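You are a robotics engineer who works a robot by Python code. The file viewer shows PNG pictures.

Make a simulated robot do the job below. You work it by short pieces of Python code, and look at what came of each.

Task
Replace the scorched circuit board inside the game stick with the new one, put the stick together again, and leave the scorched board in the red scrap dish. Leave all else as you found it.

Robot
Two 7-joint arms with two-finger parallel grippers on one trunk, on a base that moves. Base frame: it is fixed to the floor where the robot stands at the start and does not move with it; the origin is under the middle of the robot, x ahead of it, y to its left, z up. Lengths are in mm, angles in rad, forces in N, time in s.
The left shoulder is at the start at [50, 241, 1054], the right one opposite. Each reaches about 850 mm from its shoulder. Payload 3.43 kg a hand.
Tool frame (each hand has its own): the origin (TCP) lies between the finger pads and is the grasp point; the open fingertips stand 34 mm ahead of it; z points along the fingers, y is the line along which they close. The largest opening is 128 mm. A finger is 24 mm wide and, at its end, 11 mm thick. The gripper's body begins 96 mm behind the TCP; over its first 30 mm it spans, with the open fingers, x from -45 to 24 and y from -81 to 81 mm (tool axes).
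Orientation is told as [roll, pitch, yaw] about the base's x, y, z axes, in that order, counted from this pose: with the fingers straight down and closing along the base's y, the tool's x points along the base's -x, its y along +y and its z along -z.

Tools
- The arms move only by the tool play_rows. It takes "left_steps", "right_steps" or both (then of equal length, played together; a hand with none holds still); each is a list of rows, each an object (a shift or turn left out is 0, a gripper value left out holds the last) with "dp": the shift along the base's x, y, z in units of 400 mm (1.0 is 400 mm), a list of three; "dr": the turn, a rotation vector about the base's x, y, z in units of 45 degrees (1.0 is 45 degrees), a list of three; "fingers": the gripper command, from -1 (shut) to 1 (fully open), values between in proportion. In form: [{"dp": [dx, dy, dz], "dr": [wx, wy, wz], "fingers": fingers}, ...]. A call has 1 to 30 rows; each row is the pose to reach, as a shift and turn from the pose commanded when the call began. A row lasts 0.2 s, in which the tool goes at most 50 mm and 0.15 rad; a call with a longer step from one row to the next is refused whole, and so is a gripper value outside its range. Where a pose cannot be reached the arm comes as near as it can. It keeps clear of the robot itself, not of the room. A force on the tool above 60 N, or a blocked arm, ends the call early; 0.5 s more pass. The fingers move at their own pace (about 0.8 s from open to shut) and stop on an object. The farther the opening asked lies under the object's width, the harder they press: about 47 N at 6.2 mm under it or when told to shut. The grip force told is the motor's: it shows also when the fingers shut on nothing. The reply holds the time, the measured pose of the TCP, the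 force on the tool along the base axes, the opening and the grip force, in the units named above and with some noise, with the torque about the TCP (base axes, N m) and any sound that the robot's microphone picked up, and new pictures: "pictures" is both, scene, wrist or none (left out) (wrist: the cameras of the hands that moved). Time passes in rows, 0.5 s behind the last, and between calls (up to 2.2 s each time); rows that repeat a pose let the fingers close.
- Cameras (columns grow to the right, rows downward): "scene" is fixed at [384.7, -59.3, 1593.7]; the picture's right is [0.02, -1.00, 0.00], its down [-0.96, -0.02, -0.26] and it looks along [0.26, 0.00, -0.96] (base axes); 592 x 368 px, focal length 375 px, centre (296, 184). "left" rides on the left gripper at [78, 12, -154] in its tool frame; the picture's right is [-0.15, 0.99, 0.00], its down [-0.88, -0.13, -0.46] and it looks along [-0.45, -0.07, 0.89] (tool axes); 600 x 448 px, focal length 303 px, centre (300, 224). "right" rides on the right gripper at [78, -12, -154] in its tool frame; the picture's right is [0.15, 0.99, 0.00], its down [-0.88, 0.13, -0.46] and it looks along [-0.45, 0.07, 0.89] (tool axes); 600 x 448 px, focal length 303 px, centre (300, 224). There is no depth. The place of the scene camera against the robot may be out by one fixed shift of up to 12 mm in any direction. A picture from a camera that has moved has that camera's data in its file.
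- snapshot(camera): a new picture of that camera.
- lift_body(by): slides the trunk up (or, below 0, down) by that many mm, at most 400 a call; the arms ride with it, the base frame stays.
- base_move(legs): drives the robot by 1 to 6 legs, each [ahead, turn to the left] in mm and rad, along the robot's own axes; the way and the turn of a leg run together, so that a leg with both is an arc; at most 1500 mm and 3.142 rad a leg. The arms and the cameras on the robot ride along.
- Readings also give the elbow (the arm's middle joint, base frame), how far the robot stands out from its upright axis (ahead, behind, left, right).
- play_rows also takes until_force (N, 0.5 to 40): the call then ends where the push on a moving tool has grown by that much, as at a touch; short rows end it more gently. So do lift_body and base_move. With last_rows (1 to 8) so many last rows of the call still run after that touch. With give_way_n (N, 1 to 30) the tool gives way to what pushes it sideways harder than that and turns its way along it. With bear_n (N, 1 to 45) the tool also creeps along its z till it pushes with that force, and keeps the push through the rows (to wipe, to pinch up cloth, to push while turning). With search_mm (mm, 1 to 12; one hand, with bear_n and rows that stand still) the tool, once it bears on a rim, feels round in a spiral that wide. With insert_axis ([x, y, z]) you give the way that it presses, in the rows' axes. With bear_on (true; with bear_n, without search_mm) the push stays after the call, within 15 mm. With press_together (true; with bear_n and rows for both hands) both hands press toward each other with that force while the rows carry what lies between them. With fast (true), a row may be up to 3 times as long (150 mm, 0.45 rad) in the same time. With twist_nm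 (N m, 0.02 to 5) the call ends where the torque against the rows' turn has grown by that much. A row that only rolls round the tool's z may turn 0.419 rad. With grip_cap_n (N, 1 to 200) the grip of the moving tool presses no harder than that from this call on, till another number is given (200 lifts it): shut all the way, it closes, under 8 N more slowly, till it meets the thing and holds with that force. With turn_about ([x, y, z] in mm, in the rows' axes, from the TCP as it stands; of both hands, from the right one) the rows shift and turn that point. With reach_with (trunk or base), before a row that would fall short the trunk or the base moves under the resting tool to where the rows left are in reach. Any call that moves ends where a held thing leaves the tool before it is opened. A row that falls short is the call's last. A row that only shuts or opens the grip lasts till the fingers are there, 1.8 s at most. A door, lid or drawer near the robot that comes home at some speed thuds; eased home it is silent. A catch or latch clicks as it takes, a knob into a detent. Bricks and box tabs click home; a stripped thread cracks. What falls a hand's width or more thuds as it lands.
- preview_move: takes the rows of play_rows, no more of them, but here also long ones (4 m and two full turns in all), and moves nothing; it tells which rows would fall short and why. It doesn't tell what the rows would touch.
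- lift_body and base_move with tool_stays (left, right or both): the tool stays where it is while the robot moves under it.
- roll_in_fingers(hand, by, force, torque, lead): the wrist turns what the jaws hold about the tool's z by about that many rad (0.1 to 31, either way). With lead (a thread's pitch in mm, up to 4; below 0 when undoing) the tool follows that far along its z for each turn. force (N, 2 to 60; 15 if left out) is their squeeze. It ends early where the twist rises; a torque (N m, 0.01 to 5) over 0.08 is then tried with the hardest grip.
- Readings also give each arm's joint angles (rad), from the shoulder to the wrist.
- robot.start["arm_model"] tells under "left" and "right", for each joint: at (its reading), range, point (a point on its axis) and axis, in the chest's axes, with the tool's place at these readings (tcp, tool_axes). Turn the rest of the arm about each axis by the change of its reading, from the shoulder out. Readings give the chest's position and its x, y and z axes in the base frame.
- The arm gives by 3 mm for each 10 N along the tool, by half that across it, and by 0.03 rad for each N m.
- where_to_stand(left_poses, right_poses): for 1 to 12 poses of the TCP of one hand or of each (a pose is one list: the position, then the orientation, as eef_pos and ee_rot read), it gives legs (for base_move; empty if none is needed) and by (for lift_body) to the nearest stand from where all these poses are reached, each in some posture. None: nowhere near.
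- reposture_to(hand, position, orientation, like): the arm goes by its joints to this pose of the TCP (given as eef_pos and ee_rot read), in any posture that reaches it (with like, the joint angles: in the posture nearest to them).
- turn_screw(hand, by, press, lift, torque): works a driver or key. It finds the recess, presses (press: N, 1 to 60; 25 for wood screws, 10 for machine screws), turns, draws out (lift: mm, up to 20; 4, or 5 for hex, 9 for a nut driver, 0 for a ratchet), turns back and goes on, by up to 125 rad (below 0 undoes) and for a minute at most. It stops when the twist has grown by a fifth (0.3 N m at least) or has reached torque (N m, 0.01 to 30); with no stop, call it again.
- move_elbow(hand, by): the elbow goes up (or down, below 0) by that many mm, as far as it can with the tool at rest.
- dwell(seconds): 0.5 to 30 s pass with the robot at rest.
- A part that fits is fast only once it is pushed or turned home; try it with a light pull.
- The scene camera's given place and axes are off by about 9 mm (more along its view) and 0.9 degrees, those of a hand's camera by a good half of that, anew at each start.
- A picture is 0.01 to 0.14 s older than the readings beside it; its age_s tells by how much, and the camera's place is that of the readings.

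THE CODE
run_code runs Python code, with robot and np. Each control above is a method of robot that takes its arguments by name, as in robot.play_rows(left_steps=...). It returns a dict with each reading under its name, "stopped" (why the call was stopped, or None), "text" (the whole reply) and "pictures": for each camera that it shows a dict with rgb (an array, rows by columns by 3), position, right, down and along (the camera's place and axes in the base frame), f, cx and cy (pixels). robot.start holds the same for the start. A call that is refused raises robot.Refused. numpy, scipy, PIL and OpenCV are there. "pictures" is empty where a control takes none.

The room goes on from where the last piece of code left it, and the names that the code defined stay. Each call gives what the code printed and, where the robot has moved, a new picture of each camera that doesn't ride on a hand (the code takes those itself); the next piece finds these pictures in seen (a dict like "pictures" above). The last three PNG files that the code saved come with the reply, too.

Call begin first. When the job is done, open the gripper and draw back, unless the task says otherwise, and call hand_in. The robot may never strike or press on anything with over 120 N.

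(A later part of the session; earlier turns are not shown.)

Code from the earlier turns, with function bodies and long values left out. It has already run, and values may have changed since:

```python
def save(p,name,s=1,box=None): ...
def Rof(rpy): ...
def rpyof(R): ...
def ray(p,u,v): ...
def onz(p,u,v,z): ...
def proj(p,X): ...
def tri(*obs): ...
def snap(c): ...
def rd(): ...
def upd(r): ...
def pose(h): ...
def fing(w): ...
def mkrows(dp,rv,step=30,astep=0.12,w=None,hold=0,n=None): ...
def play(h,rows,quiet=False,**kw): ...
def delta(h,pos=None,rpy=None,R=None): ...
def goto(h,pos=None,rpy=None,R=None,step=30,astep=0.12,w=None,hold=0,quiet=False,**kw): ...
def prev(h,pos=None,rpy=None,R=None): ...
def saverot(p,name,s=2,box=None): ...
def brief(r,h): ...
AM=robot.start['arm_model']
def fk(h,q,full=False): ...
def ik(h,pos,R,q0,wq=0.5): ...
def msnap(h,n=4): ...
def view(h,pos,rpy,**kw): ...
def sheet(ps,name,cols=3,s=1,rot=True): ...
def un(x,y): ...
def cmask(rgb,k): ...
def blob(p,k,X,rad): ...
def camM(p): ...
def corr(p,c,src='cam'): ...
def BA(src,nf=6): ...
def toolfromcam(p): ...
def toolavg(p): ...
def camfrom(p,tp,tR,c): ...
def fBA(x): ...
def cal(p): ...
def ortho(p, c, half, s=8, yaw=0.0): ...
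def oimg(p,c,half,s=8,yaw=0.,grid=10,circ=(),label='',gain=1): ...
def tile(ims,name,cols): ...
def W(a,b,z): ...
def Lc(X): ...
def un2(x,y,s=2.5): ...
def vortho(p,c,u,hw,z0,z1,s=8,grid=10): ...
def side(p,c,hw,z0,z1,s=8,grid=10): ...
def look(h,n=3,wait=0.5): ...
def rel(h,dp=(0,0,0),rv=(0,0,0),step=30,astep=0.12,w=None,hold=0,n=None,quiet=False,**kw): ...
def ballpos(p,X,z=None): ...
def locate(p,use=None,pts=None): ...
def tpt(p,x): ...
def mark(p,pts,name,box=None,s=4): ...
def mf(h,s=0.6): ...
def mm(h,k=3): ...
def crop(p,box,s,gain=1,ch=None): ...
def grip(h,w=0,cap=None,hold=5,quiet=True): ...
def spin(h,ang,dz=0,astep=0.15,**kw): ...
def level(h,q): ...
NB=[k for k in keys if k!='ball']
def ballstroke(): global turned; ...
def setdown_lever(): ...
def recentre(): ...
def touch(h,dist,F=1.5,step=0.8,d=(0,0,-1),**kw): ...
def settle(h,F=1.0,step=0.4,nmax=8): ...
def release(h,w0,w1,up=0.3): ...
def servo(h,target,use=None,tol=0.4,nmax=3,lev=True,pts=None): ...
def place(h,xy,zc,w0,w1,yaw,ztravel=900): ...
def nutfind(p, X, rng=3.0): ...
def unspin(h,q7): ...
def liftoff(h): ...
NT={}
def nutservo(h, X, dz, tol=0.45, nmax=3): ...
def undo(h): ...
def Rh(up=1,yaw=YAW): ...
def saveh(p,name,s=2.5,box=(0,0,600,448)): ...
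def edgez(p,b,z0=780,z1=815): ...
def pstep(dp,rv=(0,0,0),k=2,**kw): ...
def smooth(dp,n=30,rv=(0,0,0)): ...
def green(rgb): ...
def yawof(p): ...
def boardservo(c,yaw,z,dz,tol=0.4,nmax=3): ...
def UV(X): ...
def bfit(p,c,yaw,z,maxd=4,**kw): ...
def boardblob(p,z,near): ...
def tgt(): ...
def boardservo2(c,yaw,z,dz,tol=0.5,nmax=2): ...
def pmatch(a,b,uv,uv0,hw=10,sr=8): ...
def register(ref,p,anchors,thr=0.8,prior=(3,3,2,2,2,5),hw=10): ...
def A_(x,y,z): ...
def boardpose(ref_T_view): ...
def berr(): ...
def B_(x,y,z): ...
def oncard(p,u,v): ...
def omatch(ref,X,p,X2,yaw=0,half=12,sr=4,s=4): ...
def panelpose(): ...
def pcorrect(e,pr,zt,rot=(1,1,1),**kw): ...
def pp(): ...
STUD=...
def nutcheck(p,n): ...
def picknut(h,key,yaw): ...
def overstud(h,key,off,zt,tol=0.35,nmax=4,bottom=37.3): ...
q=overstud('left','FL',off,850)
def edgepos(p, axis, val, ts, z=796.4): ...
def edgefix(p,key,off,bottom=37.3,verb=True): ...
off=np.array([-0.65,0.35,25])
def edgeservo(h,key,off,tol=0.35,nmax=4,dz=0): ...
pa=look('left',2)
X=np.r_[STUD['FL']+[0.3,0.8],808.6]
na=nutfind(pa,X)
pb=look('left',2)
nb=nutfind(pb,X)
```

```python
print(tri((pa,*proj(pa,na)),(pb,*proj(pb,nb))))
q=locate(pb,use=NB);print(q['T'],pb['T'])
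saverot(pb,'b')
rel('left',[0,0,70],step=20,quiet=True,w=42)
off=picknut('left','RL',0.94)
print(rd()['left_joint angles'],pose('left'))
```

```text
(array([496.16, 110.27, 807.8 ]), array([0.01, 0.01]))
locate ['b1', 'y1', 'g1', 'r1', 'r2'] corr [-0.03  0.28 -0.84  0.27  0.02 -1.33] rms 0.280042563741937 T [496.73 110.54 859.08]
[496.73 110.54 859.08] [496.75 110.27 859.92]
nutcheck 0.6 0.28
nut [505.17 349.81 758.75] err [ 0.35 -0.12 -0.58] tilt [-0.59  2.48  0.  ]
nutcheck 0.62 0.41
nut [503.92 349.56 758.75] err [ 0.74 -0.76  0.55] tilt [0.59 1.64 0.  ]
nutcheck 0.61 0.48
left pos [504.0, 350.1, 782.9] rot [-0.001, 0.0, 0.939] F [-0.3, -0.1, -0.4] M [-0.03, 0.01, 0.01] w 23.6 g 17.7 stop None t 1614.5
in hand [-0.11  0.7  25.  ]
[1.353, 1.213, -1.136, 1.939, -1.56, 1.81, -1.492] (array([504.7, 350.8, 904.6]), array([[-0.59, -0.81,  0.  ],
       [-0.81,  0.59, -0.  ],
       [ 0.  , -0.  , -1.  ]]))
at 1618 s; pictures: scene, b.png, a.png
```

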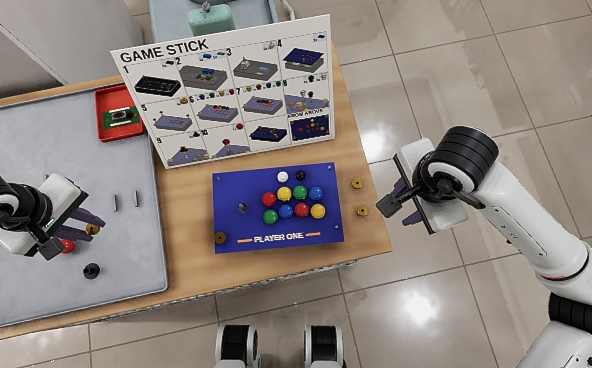

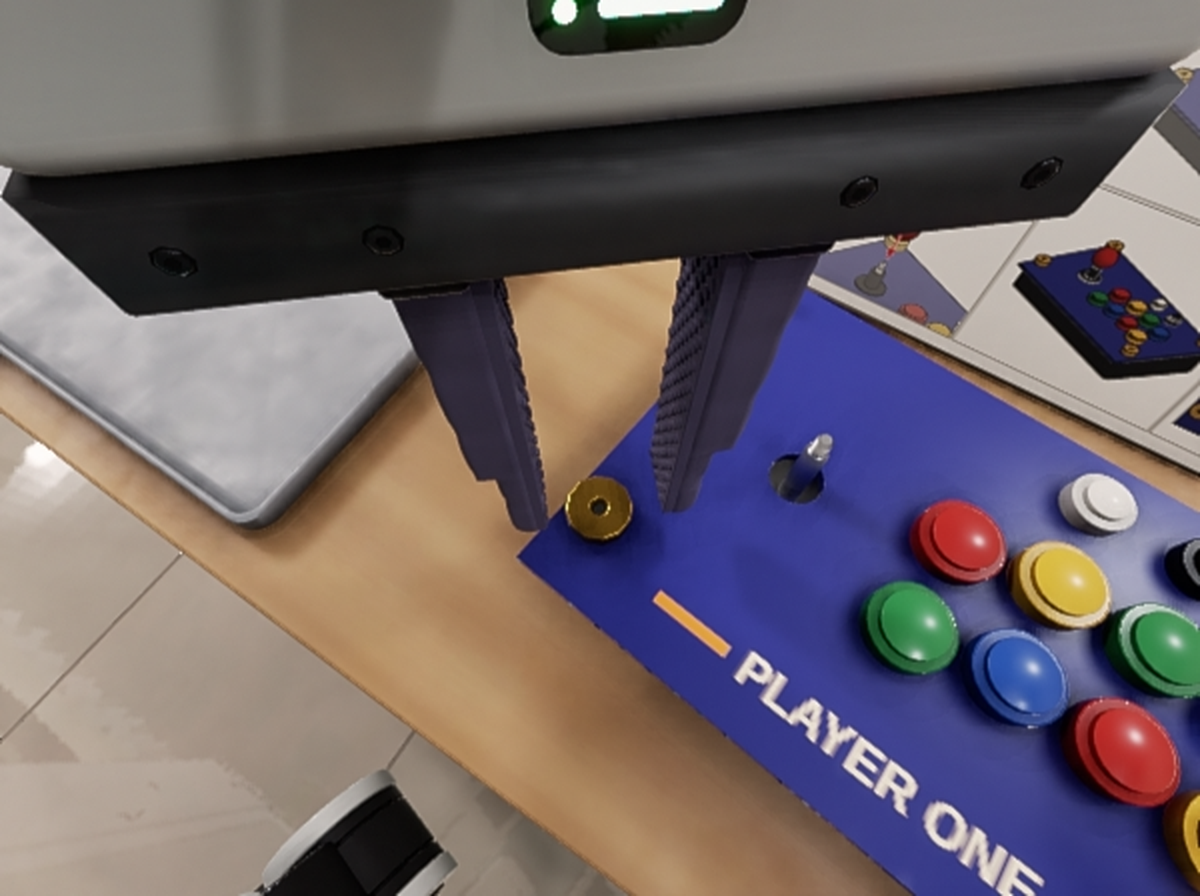

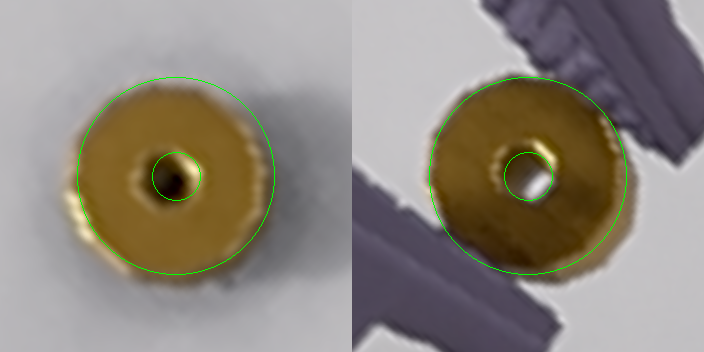

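```python
S=STUD['RL']+[0.3,0.6]
goto('left',[S[0],S[1],905],[0,0,0.94],quiet=True,hold=1)
goto('left',[S[0],S[1],868],[0,0,0.94],quiet=True,step=10,until_force=4)
p=look('left',2);edgefix(p,'RL',off)
ns=STUD['RL'];im0=oimg(p,np.r_[S,807.3],25,8,grid=0,circ=(3,))
goto('left',[S[0],S[1],850],[0,0,0.94],quiet=True,step=5,until_force=4)
p,d=edgeservo('left','RL',off,tol=0.5,nmax=3)
print(p['T'],level('left',p)*1000,rd()['left_joint angles'])
saverot(p,'a');im0.save('b.png')
```

```text
da 0.09 (-0.0005) (39, -90, -14) db 0.27 (-0.0024) (37, -90, -18) stud [630.57 125.23] nut [630.73 127.01 829.27] d [-0.16 -1.78]
da 0.75 (-0.0008) (36, -90, -20) db 0.51 (-0.0028) (36, -90, -20) stud [631.19 125.54] nut [629.86 125.17 814.92] d [1.34 0.37]
da -0.21 (-0.0002) (36, -90, -20) db 1.10 (-0.0035) (36, -90, -20) stud [630.18 126.02] nut [630.2  126.06 813.85] d [-0.02 -0.04]
[630.62 125.5  851.15] [-1.58  2.26  0.  ] [1.47, 0.422, -1.398, 1.361, -1.691, 1.679, -1.279]
at 1625 s; pictures: scene, a.png, b.png
```

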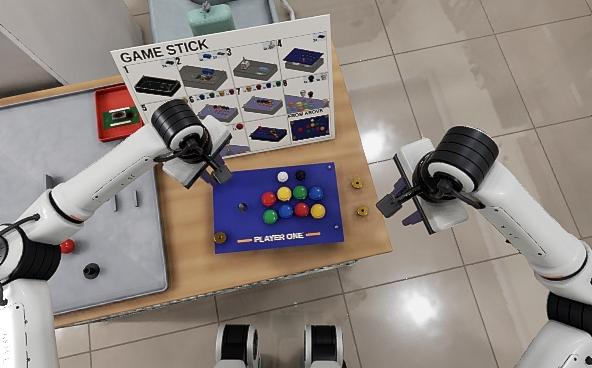

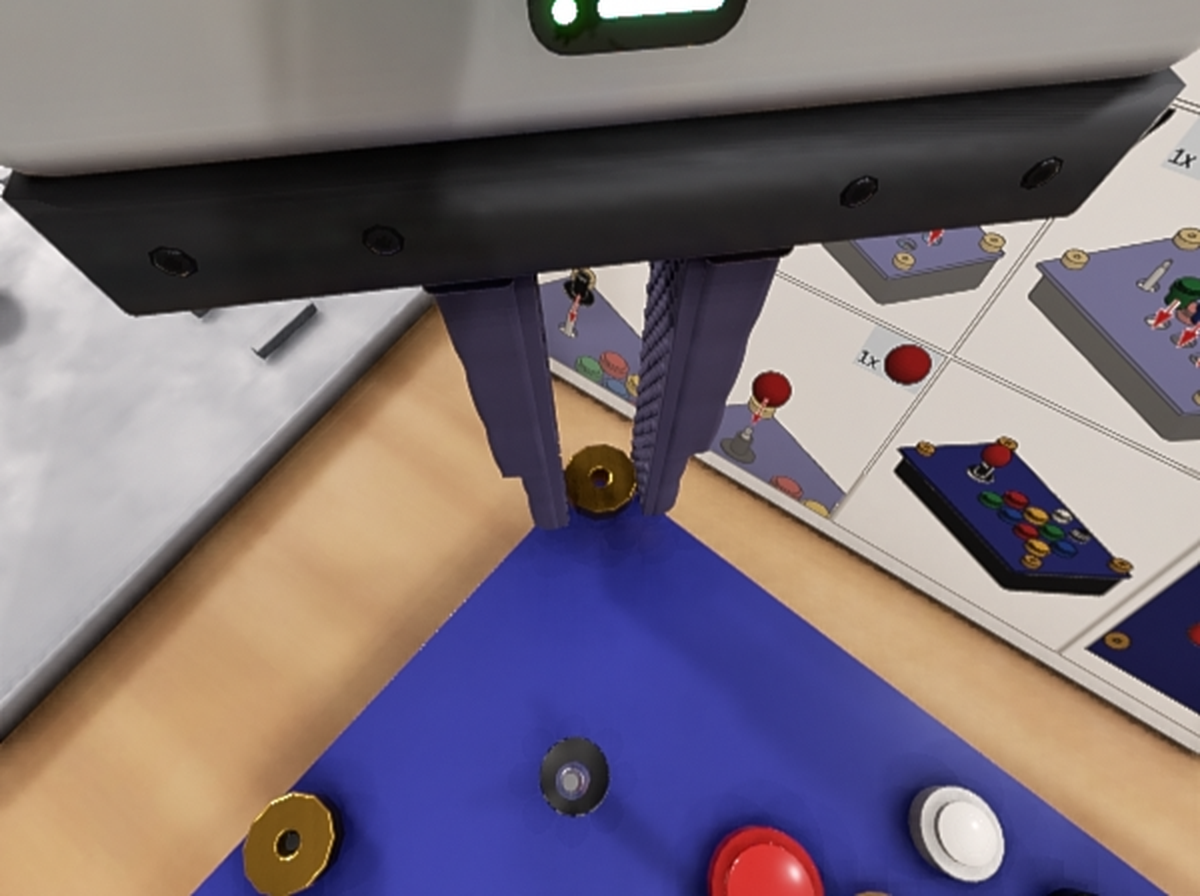

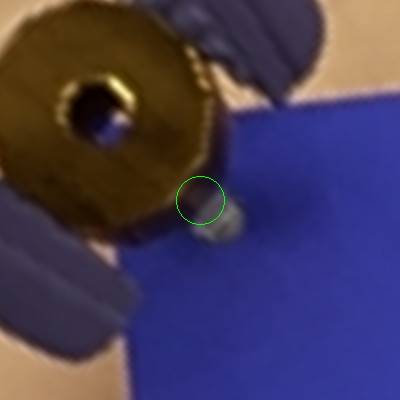

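```python
def seatnut(h,key,off):
    mm(h,1)
    z=pose(h)[0][2]
    r=touch(h,z-843.5,F=2.5,step=0.8,quiet=True);print(r['stopped'])
    F,M=mm(h,1)
    p=look(h,2);d=edgefix(p,key,off)
    if F[2]>1.2: print('blocked high');return p
    r=touch(h,8,F=2.5,step=0.5,quiet=True);print(r['stopped'])
    settle(h,F=1.0,step=0.4,nmax=6)
    p=look(h,2);edgefix(p,key,off);print(p['T'])
    n=nutfind(p,tpt(p,[0,0,25]));print(p['TR'].T@(n-p['T']))
    return p
p=seatnut('left','RL',off)
saverot(p,'a',3,(200,130,400,300))
```

```text
F [ 0.24 -0.21 -0.31] M [-0.01  0.03  0.04] yaw 0.939 z 851.8 q7 -1.279
None
   F [ 0.07  0.11 -0.54] M [ 0.   -0.02  0.01] yaw 0.939 z 843.2 q7 -1.281
da -0.20 (0.0001) (35, -90, -22) db -0.12 (-0.0038) (35, -90, -22) stud [630.31 124.81] nut [630.54 124.6  806.  ] d [-0.23  0.21]
stopped in row 10 (left hand): the force on the tool changed by as much as was asked; the commanded pose now lies on the row's line, as far along as the tool got
settle steps 2 F [-0.23, 0.44, 1.79] pos [631.0, 123.8, 839.0]
da -0.73 (-0.0015) (34, -90, -24) db -0.04 (-0.0029) (34, -90, -24) stud [629.78 124.84] nut [629.85 124.95 800.94] d [-0.07 -0.12]
[630.32 124.43 838.24]
[-0.15 -0.2  25.  ]
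at 1635 s; pictures: scene, a.png
```

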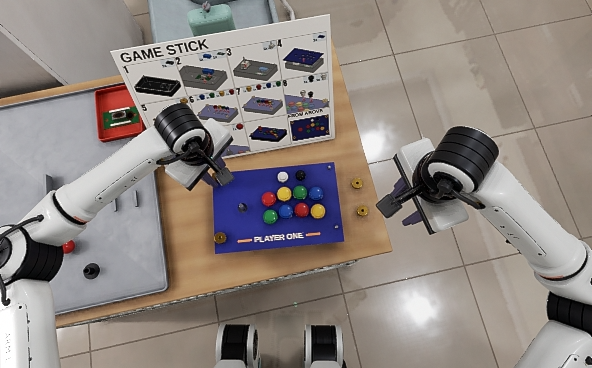

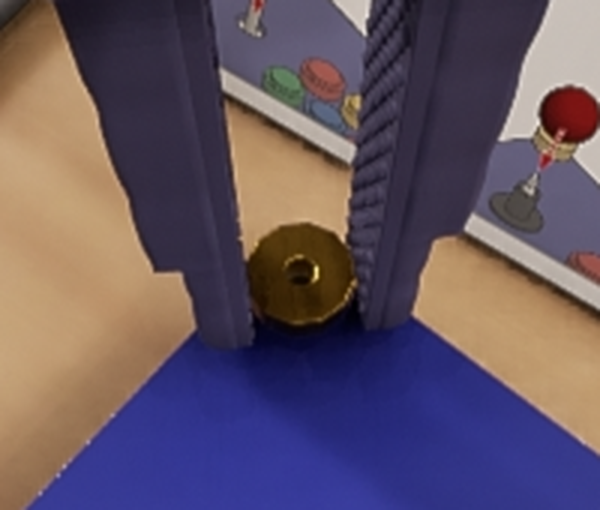

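```python
r=spin('left',-1.3,dz=-0.2,astep=0.2,twist_nm=0.15);mm('left',1)
rel('left',[0,0,1.6],n=2,quiet=True);F,M=mm('left',2)
rel('left',[0,0,-0.8],n=2,quiet=True);mm('left',1)
if F[2]<-1.2:
    release('left',23.3,36,up=0)
    spin('left',1.3,astep=0.25)
    p,n=nutservo('left',np.r_[STUD['RL'],813.0],25,tol=0.6,nmax=1)
    r=robot.roll_in_fingers(hand='left',by=14,force=15,lead=1);upd(r);brief(r,'left')
p=look('left',2);print(p['T'])
saverot(p,'b',3,(200,130,400,300))
```

```text
F [-2.94  2.6   3.26] M [-0.03 -0.01  0.05] yaw -0.36 z 838.1 q7 -2.583
   F [-2.22  1.98 -0.24] M [-0.03  0.02  0.  ] yaw -0.36 z 838.1 q7 -2.585
   F [-0.04  2.61  1.01] M [ 0.07  0.03 -0.01] yaw -0.358 z 838.1 q7 -2.581
[630.11 125.32 837.72]
at 1641 s; pictures: scene, b.png
```

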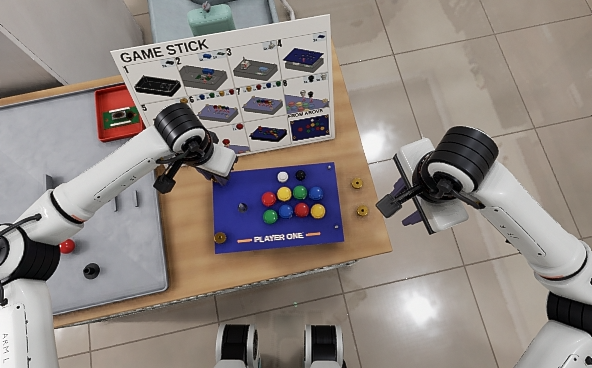

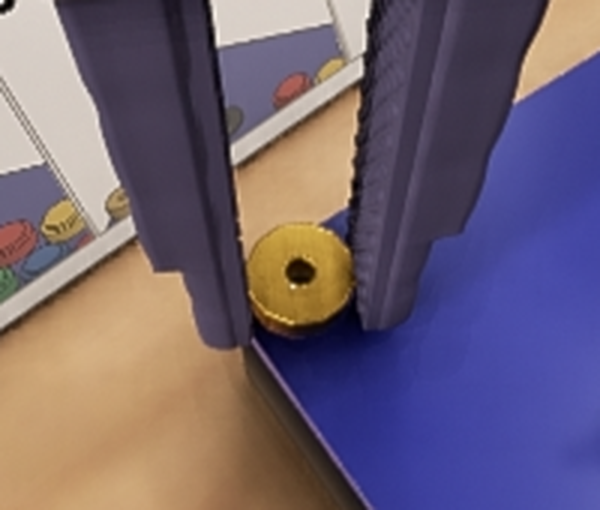

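```python
rel('left',[0,0.3,2.0],n=2,quiet=True);F,M=mm('left',2)
rel('left',[0,0,-1.0],n=2,quiet=True);mm('left',1)
if F[2]<-1.2:
    release('left',23.3,36,up=0)
    spin('left',1.3,astep=0.25)
    p,n=nutservo('left',np.r_[STUD['RL'],813.0],25,tol=0.6,nmax=1)
    r=robot.roll_in_fingers(hand='left',by=14,force=15,lead=1);upd(r);brief(r,'left')
p=look('left',2);print(p['T'])
saverot(p,'b',3,(200,130,400,300))
```

```text
F [-1.64  2.54 -2.8 ] M [-0.01  0.01  0.02] yaw -0.358 z 838.1 q7 -2.581
   F [-2.1   2.5  -1.07] M [ 0.03  0.02 -0.02] yaw -0.358 z 838.1 q7 -2.583
left pos [631.8, 124.9, 840.2] rot [0.0, -0.001, -0.363] F [0.3, -0.1, -0.2] M [0.02, -0.05, -0.04] w 35.3 g 0.0 stop None t 1645.5
nut [630.5  124.45 813.  ] err [-0.69 -0.88  0.96] tilt [1.85 3.88 0.  ]
left pos [632.1, 124.4, 835.6] rot [-0.011, 0.009, 2.643] F [-0.1, 0.5, -0.6] M [0.0, 0.02, 0.0] w 38.3 g 0.1 stop None t 1706.6
   >> fingers rolled: 13.998
   >> strokes: 6
[630.4  125.83 835.05]
at 1707 s; pictures: scene, b.png
```

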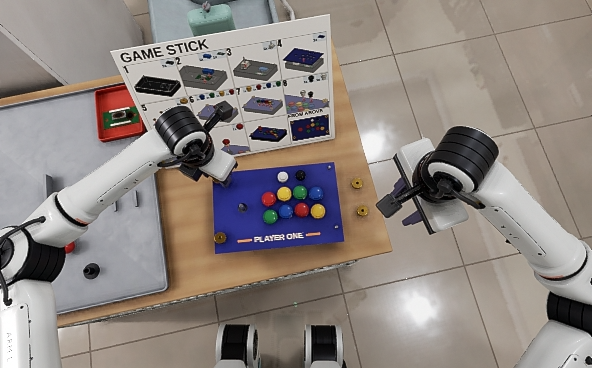

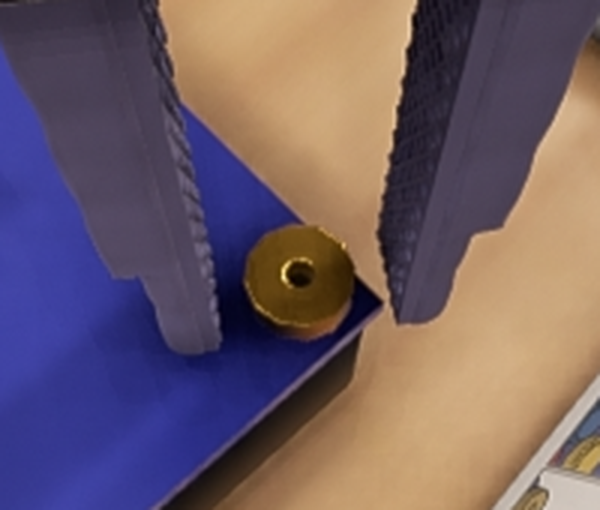

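```python
p,n=nutservo('left',np.r_[STUD['RL'],810.4],25.5,tol=0.3,nmax=1)
r=robot.roll_in_fingers(hand='left',by=15,force=15,lead=1);upd(r);brief(r,'left')
p=look('left',2);print(p['T'],rd()['left_joint angles'])
saverot(p,'b',3,(200,130,400,300))
```

```text
nut [629.75 124.7  810.4 ] err [-0.49  0.1   0.17] tilt [-5.06 -1.17 -0.  ]
left pos [631.9, 125.2, 834.0] rot [0.001, -0.018, 2.661] F [-0.1, 0.0, -0.4] M [0.01, 0.02, 0.03] w 38.3 g 0.1 stop it turns too hard, or the strokes slip, at about 0.32 N m t 1770.8
   >> fingers rolled: 11.013
   >> strokes: 8
[630.64 126.44 833.73] [1.436, 0.408, -1.395, 1.332, -1.712, 1.674, 0.422]
at 1771 s; pictures: scene, b.png
```

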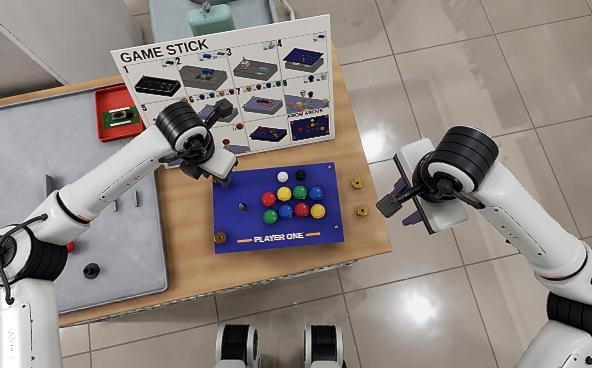

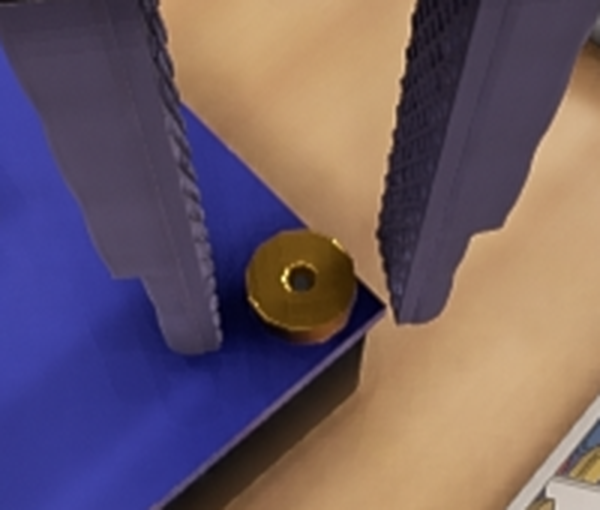

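```python
rel('left',[0,0,18],step=10,quiet=True)
pa=look('left',2);X=np.r_[STUD['RL']+[0.3,0.5],808.6];na=nutfind(pa,X)
spin('left',-2.6,astep=0.3)
pb=look('left',2);nb=nutfind(pb,X)
print(na,nb,tri((pa,*proj(pa,na)),(pb,*proj(pb,nb))))
goto('left',[625,125,930],[0,0,0.94],quiet=True,step=20)
goto('left',[480,380,930],[0,0,0.94],quiet=True)
print(rd()['right_joint angles'],pose('right')[0])
print(NT['FR'][0]['T'],NT['RR'][0]['T'])
```

```text
[630.3  123.95 808.6 ] [630.8  124.95 808.6 ] (array([630.52, 124.44, 808.76]), array([0.55, 0.55]))
[1.445, 0.834, -1.035, 1.81, -1.552, 2.021, -0.984] [ 537.7 -250.1  959.7]
[ 570.02 -204.61  778.49] [ 635.77 -195.11  778.66]
at 1780 s; pictures: scene
```

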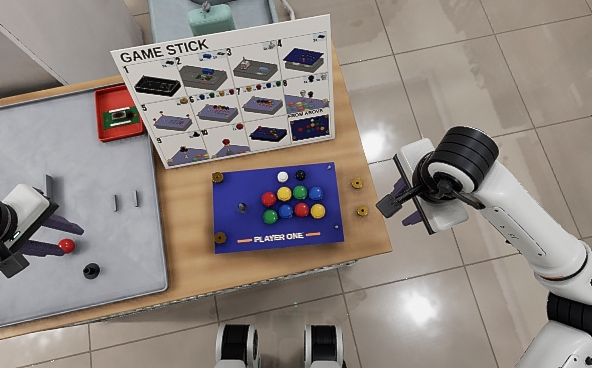

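```python
q0=np.array(rd()['right_joint angles'])
print(np.round(AM['right']['range'],2))
for P in [(570,-204,893),(570,-204,778),(523,-139,900),(523,-139,835),(636,-195,778),(658,-125,835)]:
    print(P,[ (np.round(a,2),round(b,1)) for a,b in (ik('right',np.array(P,float),Rof([0,0,-0.9]),q0),)])
prev('right',[570,-204.6,893.5],[0,0,-0.9])
print(rd()['right_elbow'] if 'right_elbow' in rd() else [k for k in rd() if 'elbow' in k])
```

```text
[[-1.15  2.97]
 [-0.4   2.57]
 [-2.57  2.57]
 [ 0.03  2.51]
 [-2.86  2.86]
 [-2.01  2.01]
 [-3.    3.  ]]
(570, -204, 893) [(array([ 1.36,  0.7 , -1.14,  1.72, -1.69,  1.88, -1.28]), np.float64(0.0))]
(570, -204, 778) [(array([ 1.18,  0.72, -1.25,  1.7 , -1.86,  1.65, -1.32]), np.float64(0.0))]
(523, -139, 900) [(array([ 1.37,  0.59, -1.15,  1.87, -1.65,  1.91, -1.01]), np.float64(0.0))]
(523, -139, 835) [(array([ 1.25,  0.62, -1.22,  1.88, -1.77,  1.8 , -1.04]), np.float64(0.0))]
(636, -195, 778) [(array([ 1.25,  0.56, -1.28,  1.37, -1.86,  1.63, -1.48]), np.float64(0.0))]
(658, -125, 835) [(array([ 1.38,  0.34, -1.27,  1.2 , -1.83,  1.72, -1.43]), np.float64(0.0))]
every row is in reach
[365.8, -457.6, 1068.3]
at 1780 s; pictures: scene
```

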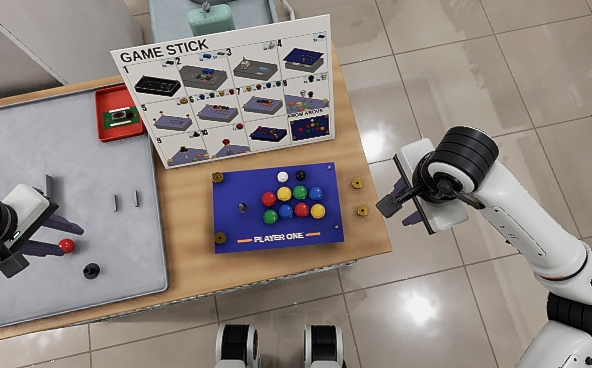

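```python
off=picknut('right','FR',-0.9)
print(rd()['right_joint angles'],pose('right')[0])
```

```text
nutcheck 0.5 0.16
nut [ 569.02 -203.11  753.49] err [-0.46  0.3   1.18] tilt [-1.92  0.91  0.  ]
nutcheck 0.47 0.21
nut [ 569.27 -203.11  753.49] err [0.51 0.94 1.14] tilt [-3.62  0.52  0.  ]
nutcheck 0.46 0.2
right pos [568.7, -204.4, 776.9] rot [0.003, 0.002, -0.899] F [-0.7, 0.4, 0.2] M [0.02, 0.02, 0.01] w 23.8 g 17.3 stop None t 1793.3
in hand [ 0.62 -0.78 25.  ]
[1.454, 0.738, -1.255, 1.728, -1.62, 1.815, -1.269] [ 568.2 -205.2  896.7]
at 1797 s; pictures: scene, a.png
```

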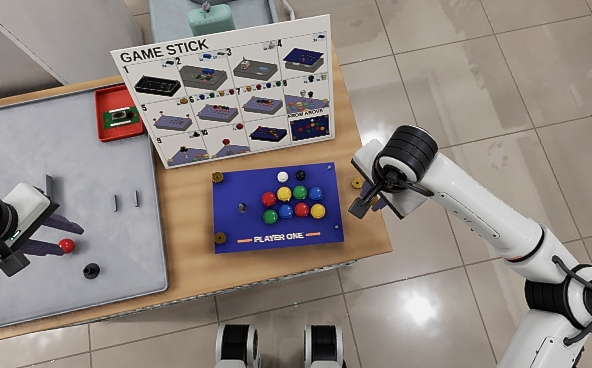

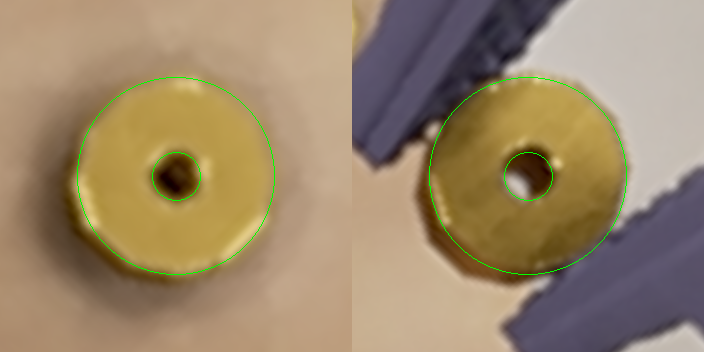

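```python
off=np.array([1.0,-0.75,24])
S=STUD['FR']+[0.3,0.6]
goto('right',[S[0],S[1],897],[0,0,-2.25],quiet=True,hold=1)
goto('right',[S[0],S[1],872],[0,0,-2.25],quiet=True,step=10,until_force=4)
p=look('right',2);d=edgefix(p,'FR',off)
im0=oimg(p,np.r_[S,807.3],25,8,grid=0,circ=(3,))
goto('right',[S[0],S[1],849],[0,0,-2.25],quiet=True,step=5,until_force=4)
p,d=edgeservo('right','FR',off,tol=0.5,nmax=3)
print(p['T'],level('right',p)*1000,rd()['right_joint angles'])
saverot(p,'a');im0.save('b.png')
```

```text
da 0.78 (0.0005) (40, 12, 90) db 0.17 (-0.0017) (42, 4, 90) stud [ 523.71 -139.2 ] nut [ 524.19 -139.83  835.28] d [-0.48  0.63]
da 0.70 (-0.0013) (38, 16, 90) db 1.31 (-0.0003) (36, -26, 90) stud [ 523.51 -138.07] nut [ 523.17 -137.29  813.14] d [ 0.34 -0.79]
da 1.00 (-0.0011) (39, 14, 90) db 0.71 (-0.0020) (37, -26, 90) stud [ 523.87 -138.64] nut [ 523.68 -139.16  812.73] d [0.2  0.52]
da -0.20 (-0.0012) (38, 16, 90) db 0.72 (-0.0008) (37, -26, 90) stud [ 522.68 -138.76] nut [ 522.49 -138.05  812.76] d [ 0.19 -0.71]
da 0.82 (-0.0006) (39, 14, 90) db 0.85 (-0.0024) (37, -26, 90) stud [ 523.68 -138.52] nut [ 523.45 -139.08  812.36] d [0.23 0.56]
[ 523.43 -140.3   849.66] [ 0.74 -0.98  0.  ] [1.403, 0.648, -1.354, 1.888, -1.663, 1.721, 0.333]
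at 1806 s; pictures: scene, a.png, b.png
```

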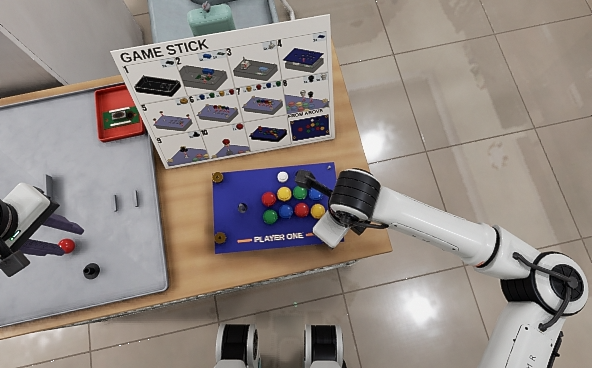

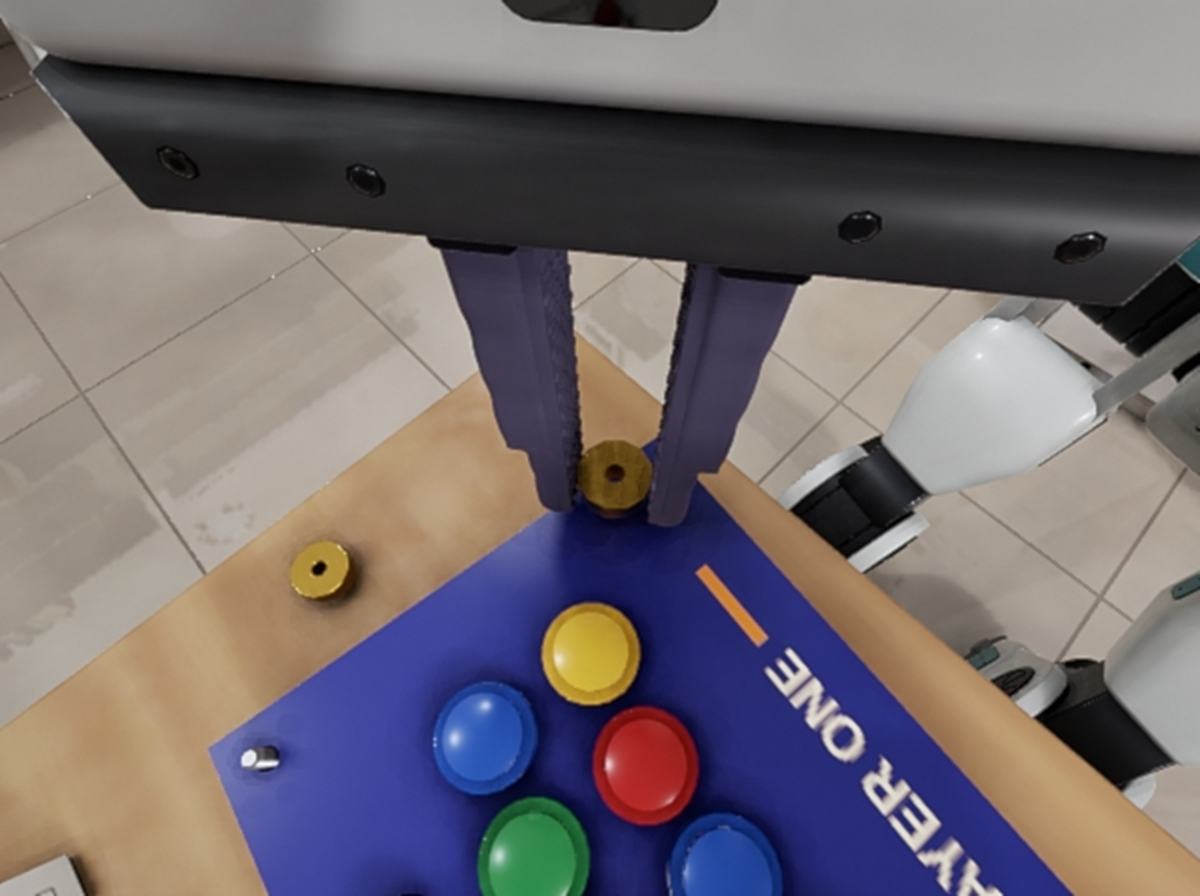

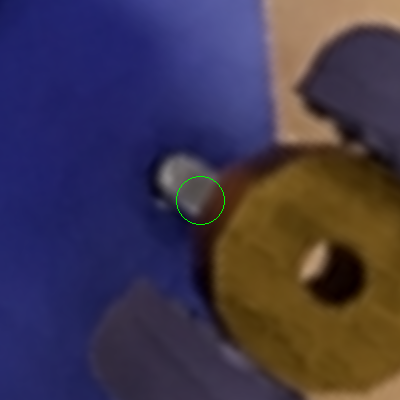

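```python
def seatnut(h,key,off):
    mm(h,1)
    z=pose(h)[0][2];zt=817.6+off[2]
    r=touch(h,z-zt,F=2.5,step=0.8,quiet=True);print(r['stopped'])
    F,M=mm(h,1)
    p=look(h,2);d=edgefix(p,key,off,bottom=off[2]+12.3)
    if F[2]>1.2: print('blocked high');return p
    r=touch(h,7,F=2.5,step=0.5,quiet=True);print(r['stopped'])
    settle(h,F=1.0,step=0.4,nmax=6)
    p=look(h,2);edgefix(p,key,off,bottom=off[2]+12.3);print(p['T'])
    n=nutfind(p,tpt(p,[0,0,off[2]]));print(p['TR'].T@(n-p['T']))
    return p
p=seatnut('right','FR',off)
saverot(p,'a',3,(200,130,400,300))
```

```text
F [-0.12  0.01 -0.43] M [-0.01  0.    0.01] yaw -2.254 z 849.3 q7 0.333
None
   F [ 0.18 -0.09 -0.13] M [ 0.03  0.01 -0.04] yaw -2.254 z 841.1 q7 0.332
da 0.48 (-0.0015) (38, 16, 90) db 0.77 (-0.0017) (37, -26, 90) stud [ 523.35 -138.64] nut [ 523.15 -139.1   806.14] d [0.2  0.47]
stopped in row 10 (right hand): the force on the tool changed by as much as was asked; the commanded pose now lies on the row's line, as far along as the tool got
settle steps 3 F [-0.35, -0.02, 2.5] pos [522.3, -140.1, 837.3]
da -0.38 (-0.0014) (38, 16, 90) db 1.02 (-0.0015) (38, -26, 90) stud [ 522.47 -138.48] nut [ 522.7  -138.42  801.41] d [-0.23 -0.06]
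[ 522.7  -139.63  837.71]
[ 1.13 -0.59 24.  ]
at 1817 s; pictures: scene, a.png
```

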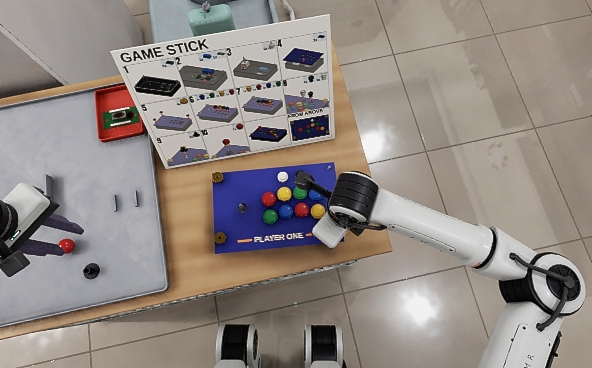

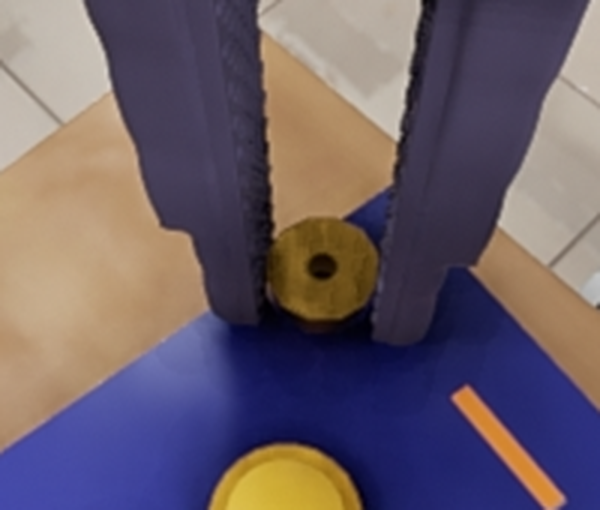

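```python
def startnut(h,key,off,ang=-1.3):
    R=pose(h)[1]
    r=spin(h,ang,dz=ang/6.283,astep=0.14,twist_nm=0.15,turn_about=[float(x) for x in R@np.array([off[0],off[1],0])]);F,M=mm(h,1)
    up=0
    for i in range(4):
        s=0.3*max(F[2]+2.2,1.5);rel(h,[0,0,s],n=2,quiet=True);up+=s;F,M=mm(h,1)
        if F[2]<-1.8: break
    ok=F[2]<-1.8;print('pull',F[2],'up',up)
    rel(h,[0,0,-0.8],n=2,quiet=True);mm(h,1)
    return ok
ok=startnut('right','FR',[1.1,-0.6])
if ok:
    release('right',23.8,36,up=0)
    spin('right',1.3,astep=0.25)
    p,n=nutservo('right',np.r_[STUD['FR']+[0,0.8],813.0],25.5,tol=0.6,nmax=1)
    r=robot.roll_in_fingers(hand='right',by=14,force=15,lead=1);upd(r);brief(r,'right')
p=look('right',2);print(p['T'])
saverot(p,'b',3,(200,130,400,300))
```

```text
F [ 2.04 -1.96  2.95] M [ 0.   -0.13  0.04] yaw 2.728 z 837.0 q7 1.628
   F [ 2.53 -1.86  0.48] M [ 0.05 -0.15  0.02] yaw 2.728 z 837.1 q7 1.628
   F [ 2.69 -1.39 -1.25] M [ 0.07 -0.15  0.02] yaw 2.728 z 837.1 q7 1.63
   F [ 2.44 -0.78 -3.48] M [ 0.05 -0.18  0.04] yaw 2.728 z 837.1 q7 1.63
pull -3.48 up 2.7990000000000004
   F [ 2.56 -1.51 -1.24] M [ 0.03 -0.16  0.01] yaw 2.728 z 837.1 q7 1.63
right pos [521.8, -138.4, 838.7] rot [-0.006, 0.002, 2.732] F [0.2, -0.8, 0.0] M [-0.03, 0.02, -0.04] w 35.6 g 0.1 stop None t 1826.3
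nut [ 522.95 -138.65  813.  ] err [0.66 0.92 1.15] tilt [-0.83  2.84  0.  ]
right pos [522.6, -138.9, 834.6] rot [0.007, 0.0, 2.583] F [-0.3, -0.6, -0.1] M [-0.01, 0.03, 0.0] w 38.1 g 0.2 stop None t 1879.1
   >> fingers rolled: 13.998
   >> strokes: 6
[ 522.59 -138.65  834.3 ]
at 1880 s; pictures: scene, b.png
```

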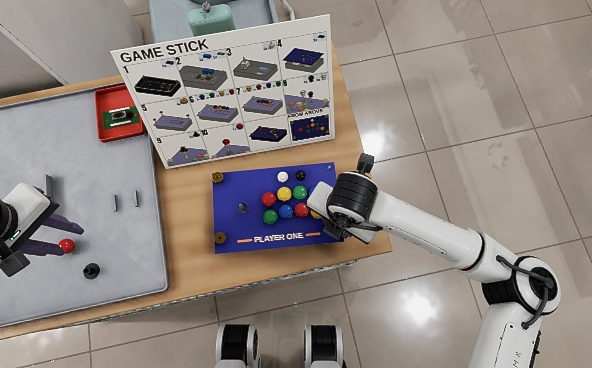

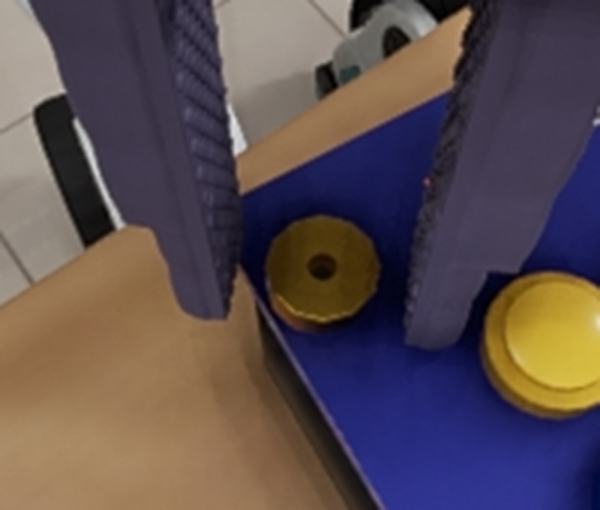

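```python
rel('right',[0,0,1.5],n=2,quiet=True)
r=robot.roll_in_fingers(hand='right',by=15,force=15,lead=1);upd(r);brief(r,'right')
p=look('right',2);print(p['T'],rd()['right_joint angles'])
saverot(p,'b',3,(200,130,400,300))
```

```text
right pos [523.0, -138.1, 834.3] rot [0.012, -0.013, -3.104] F [-0.4, 0.6, -0.4] M [0.0, -0.05, -0.01] w 37.5 g 0.1 stop it turns too hard, or the strokes slip, at about 0.34 N m t 1942.0
   >> fingers rolled: 10.926
   >> strokes: 7
[ 523.   -138.94  834.27] [1.251, 0.606, -1.222, 1.868, -1.772, 1.815, 1.157]
at 1943 s; pictures: scene, b.png
```

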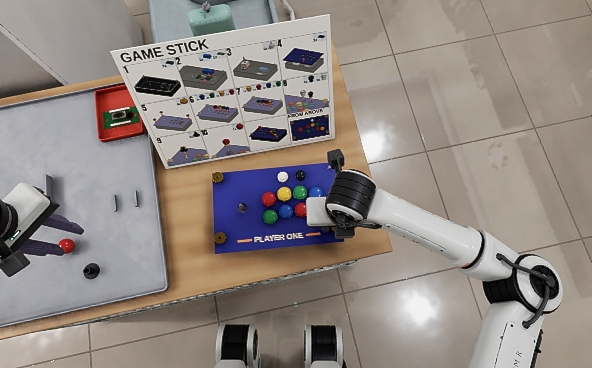

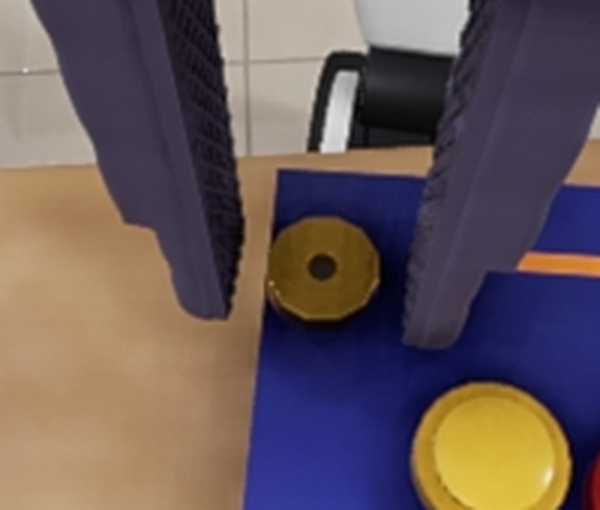

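```python
rel('right',[0,0,25],step=10,quiet=True)
pa=look('right',2);X=np.r_[STUD['FR']+[0.3,0.5],808.6];na=nutfind(pa,X)
spin('right',2.2,astep=0.3)
pb=look('right',2);nb=nutfind(pb,X)
print(na,nb,tri((pa,*proj(pa,na)),(pb,*proj(pb,nb))))
goto('right',[523,-139,893],[0,0,-0.9],quiet=True,step=20)
off=picknut('right','RR',-0.9)
print(rd()['right_joint angles'],pose('right')[0])
```

```text
[ 523.75 -139.2   808.6 ] [ 522.   -138.95  808.6 ] (array([ 522.72, -139.5 ,  806.13]), array([0.15, 0.15]))
nutcheck 0.5 0.08
nut [ 634.52 -193.86  753.66] err [-0.22  0.38  0.1 ] tilt [0.25 2.58 0.  ]
nutcheck 0.47 0.08
nut [ 635.27 -194.61  753.66] err [ 0.28 -0.81 -1.09] tilt [0.09 0.96 0.  ]
nutcheck 0.45 0.06
right pos [635.8, -193.6, 779.7] rot [0.0, 0.001, -0.903] F [1.3, -0.5, 0.4] M [-0.02, 0.01, -0.01] w 23.8 g 18.2 stop None t 1961.6
in hand [-0.08 -0.7  25.  ]
[1.531, 0.578, -1.349, 1.398, -1.639, 1.761, -1.426] [ 634.3 -193.8  897.8]
at 1965 s; pictures: scene, a.png
```

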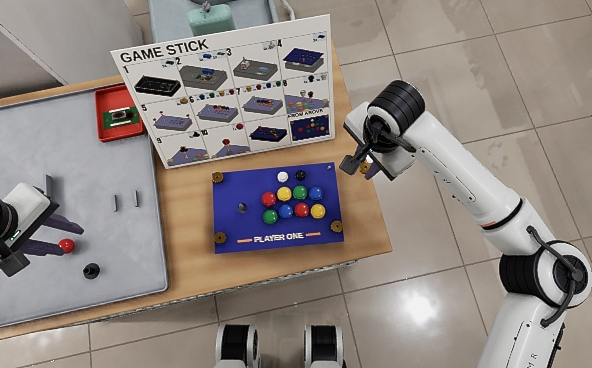

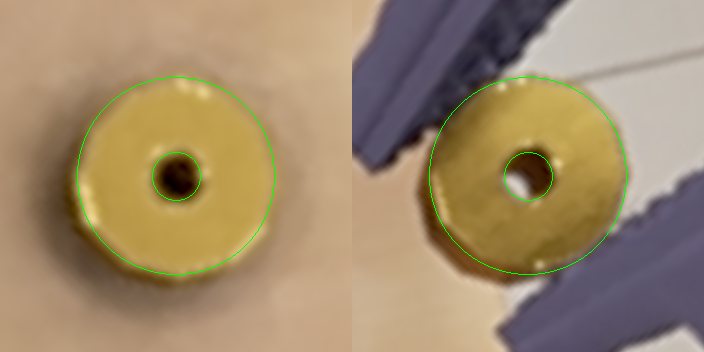

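```python
off=np.array([-0.4,-0.65,25.8])
S=STUD['RR']+[0.3,0.6]
goto('right',[S[0],S[1],897],[0,0,-0.7],quiet=True,hold=1)
goto('right',[S[0],S[1],872],[0,0,-0.7],quiet=True,step=10,until_force=4)
p=look('right',2);d=edgefix(p,'RR',off)
goto('right',[S[0],S[1],850],[0,0,-0.7],quiet=True,step=5,until_force=4)
p,d=edgeservo('right','RR',off,tol=0.55,nmax=3)
print(p['T'],level('right',p)*1000,rd()['right_joint angles'])
if np.linalg.norm(d)<1.0: p=seatnut('right','RR',off)
saverot(p,'a')
```

```text
da -1.28 (0.0036) (40, 2, 90) db 0.43 (-0.0000) (39, -90, -2) stud [ 656.58 -124.56] nut [ 657.67 -125.74  835.39] d [-1.09  1.17]
da -0.84 (0.0055) (35, 22, 90) db 0.20 (-0.0010) (37, -90, -18) stud [ 657.04 -124.74] nut [ 659.98 -125.99  812.11] d [-2.95  1.24]
da -1.47 (0.0030) (35, 22, 90) db -0.10 (-0.0005) (35, -90, -22) stud [ 656.45 -125.11] nut [ 656.34 -125.    812.55] d [ 0.11 -0.12]
[ 656.42 -124.21  849.84] [0.79 0.92 0.  ] [1.477, 0.367, -1.405, 1.218, -1.702, 1.662, -1.599]
   F [ 0.    0.02 -0.3 ] M [ 0.03  0.01 -0.02] yaw -0.703 z 849.7 q7 -1.599
None
   F [-0.14 -0.04  0.04] M [ 0.01 -0.03  0.01] yaw -0.703 z 843.2 q7 -1.599
da 0.32 (0.0039) (35, 22, 90) db -0.31 (-0.0007) (35, -90, -22) stud [ 658.25 -125.13] nut [ 658.08 -124.62  805.86] d [ 0.17 -0.5 ]
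stopped in row 10 (right hand): the force on the tool changed by as much as was asked; the commanded pose now lies on the row's line, as far along as the tool got
settle steps 3 F [0.32, -0.91, 2.32] pos [656.6, -124.1, 838.9]
da -0.89 (0.0037) (34, 24, 90) db 0.41 (-0.0000) (34, -90, -24) stud [ 656.96 -124.54] nut [ 656.74 -124.36  801.66] d [ 0.23 -0.18]
[ 656.78 -123.56  839.75]
[-0.16 -0.19 25.8 ]
at 1982 s; pictures: scene, a.png
```

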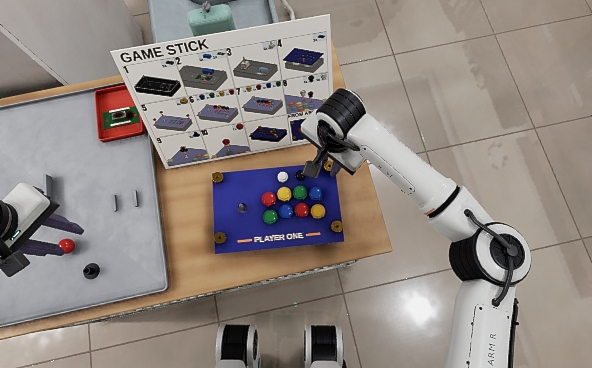

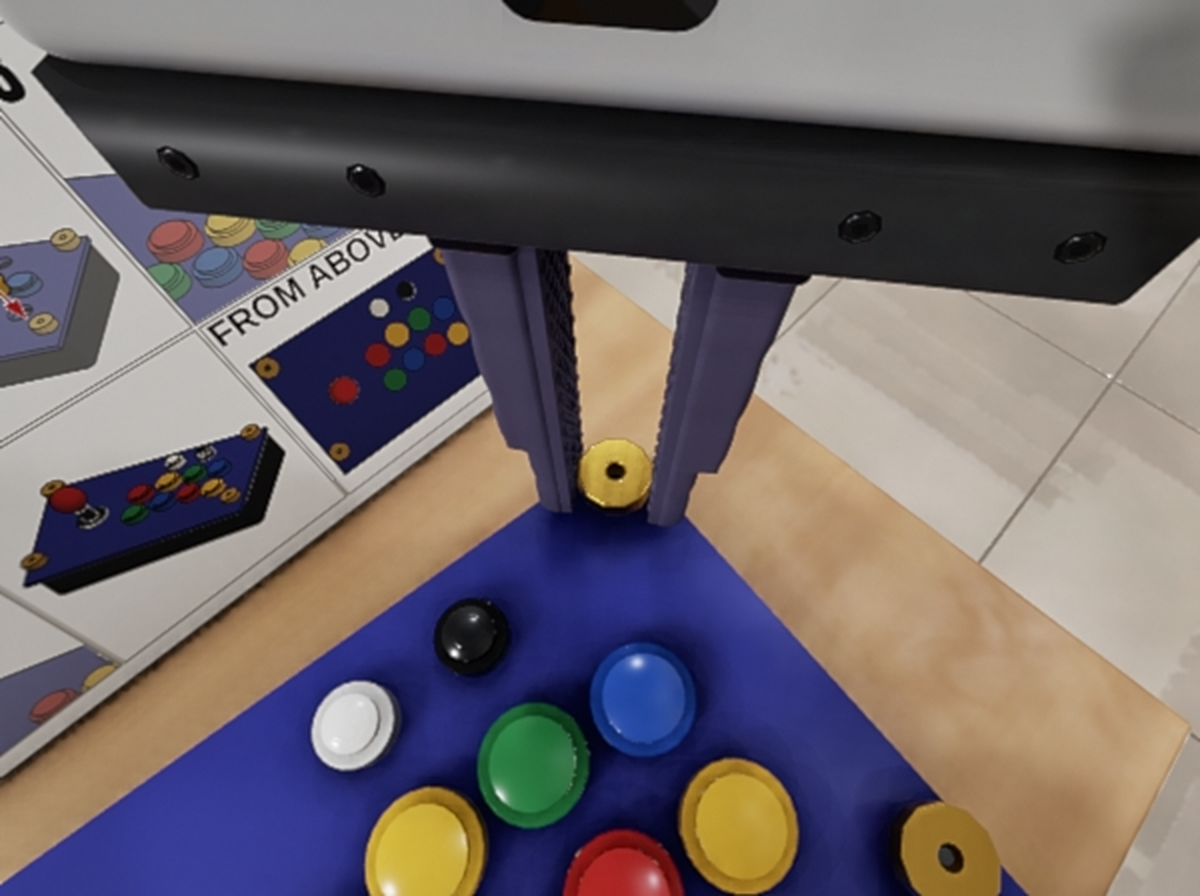

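```python
ok=startnut('right','RR',[-0.2,-0.3])
if ok:
    release('right',23.8,36,up=0)
    p,n=nutservo('right',np.r_[STUD['RR']+[-0.3,0.5],813.0],26,tol=0.6,nmax=1)
    r=robot.roll_in_fingers(hand='right',by=14,force=15,lead=1);upd(r);brief(r,'right')
p=look('right',2);print(p['T'])
saverot(p,'b',3,(200,130,400,300))
```

```text
F [3.38 1.88 2.82] M [-0.03 -0.17  0.  ] yaw -2.009 z 838.0 q7 -0.3
   F [ 3.25  0.8  -0.47] M [-0.02 -0.19  0.07] yaw -2.009 z 838.0 q7 -0.3
   F [ 2.74  1.   -0.46] M [ 0.02 -0.17  0.  ] yaw -2.009 z 838.0 q7 -0.3
   F [ 3.54  2.01 -2.56] M [-0.03 -0.17  0.02] yaw -2.01 z 838.1 q7 -0.3
pull -2.56 up 2.5469999999999997
   F [ 3.79  2.21 -0.22] M [-0.02 -0.15  0.04] yaw -2.01 z 838.1 q7 -0.3
right pos [658.3, -124.2, 837.9] rot [0.005, 0.002, -2.009] F [-0.8, 0.0, 0.3] M [-0.02, 0.0, 0.02] w 36.0 g 0.1 stop None t 1991.8
nut [ 658.85 -123.1   813.  ] err [ 1.49  0.46 -0.29] tilt [ 0.24 -1.83  0.  ]
right pos [657.7, -124.8, 836.4] rot [0.009, -0.007, 2.839] F [0.0, 0.2, 0.5] M [0.0, -0.01, -0.02] w 37.6 g 0.1 stop None t 2043.3
   >> fingers rolled: 13.998
   >> strokes: 6
[ 656.8  -124.5   836.89]
at 2044 s; pictures: scene, b.png
```

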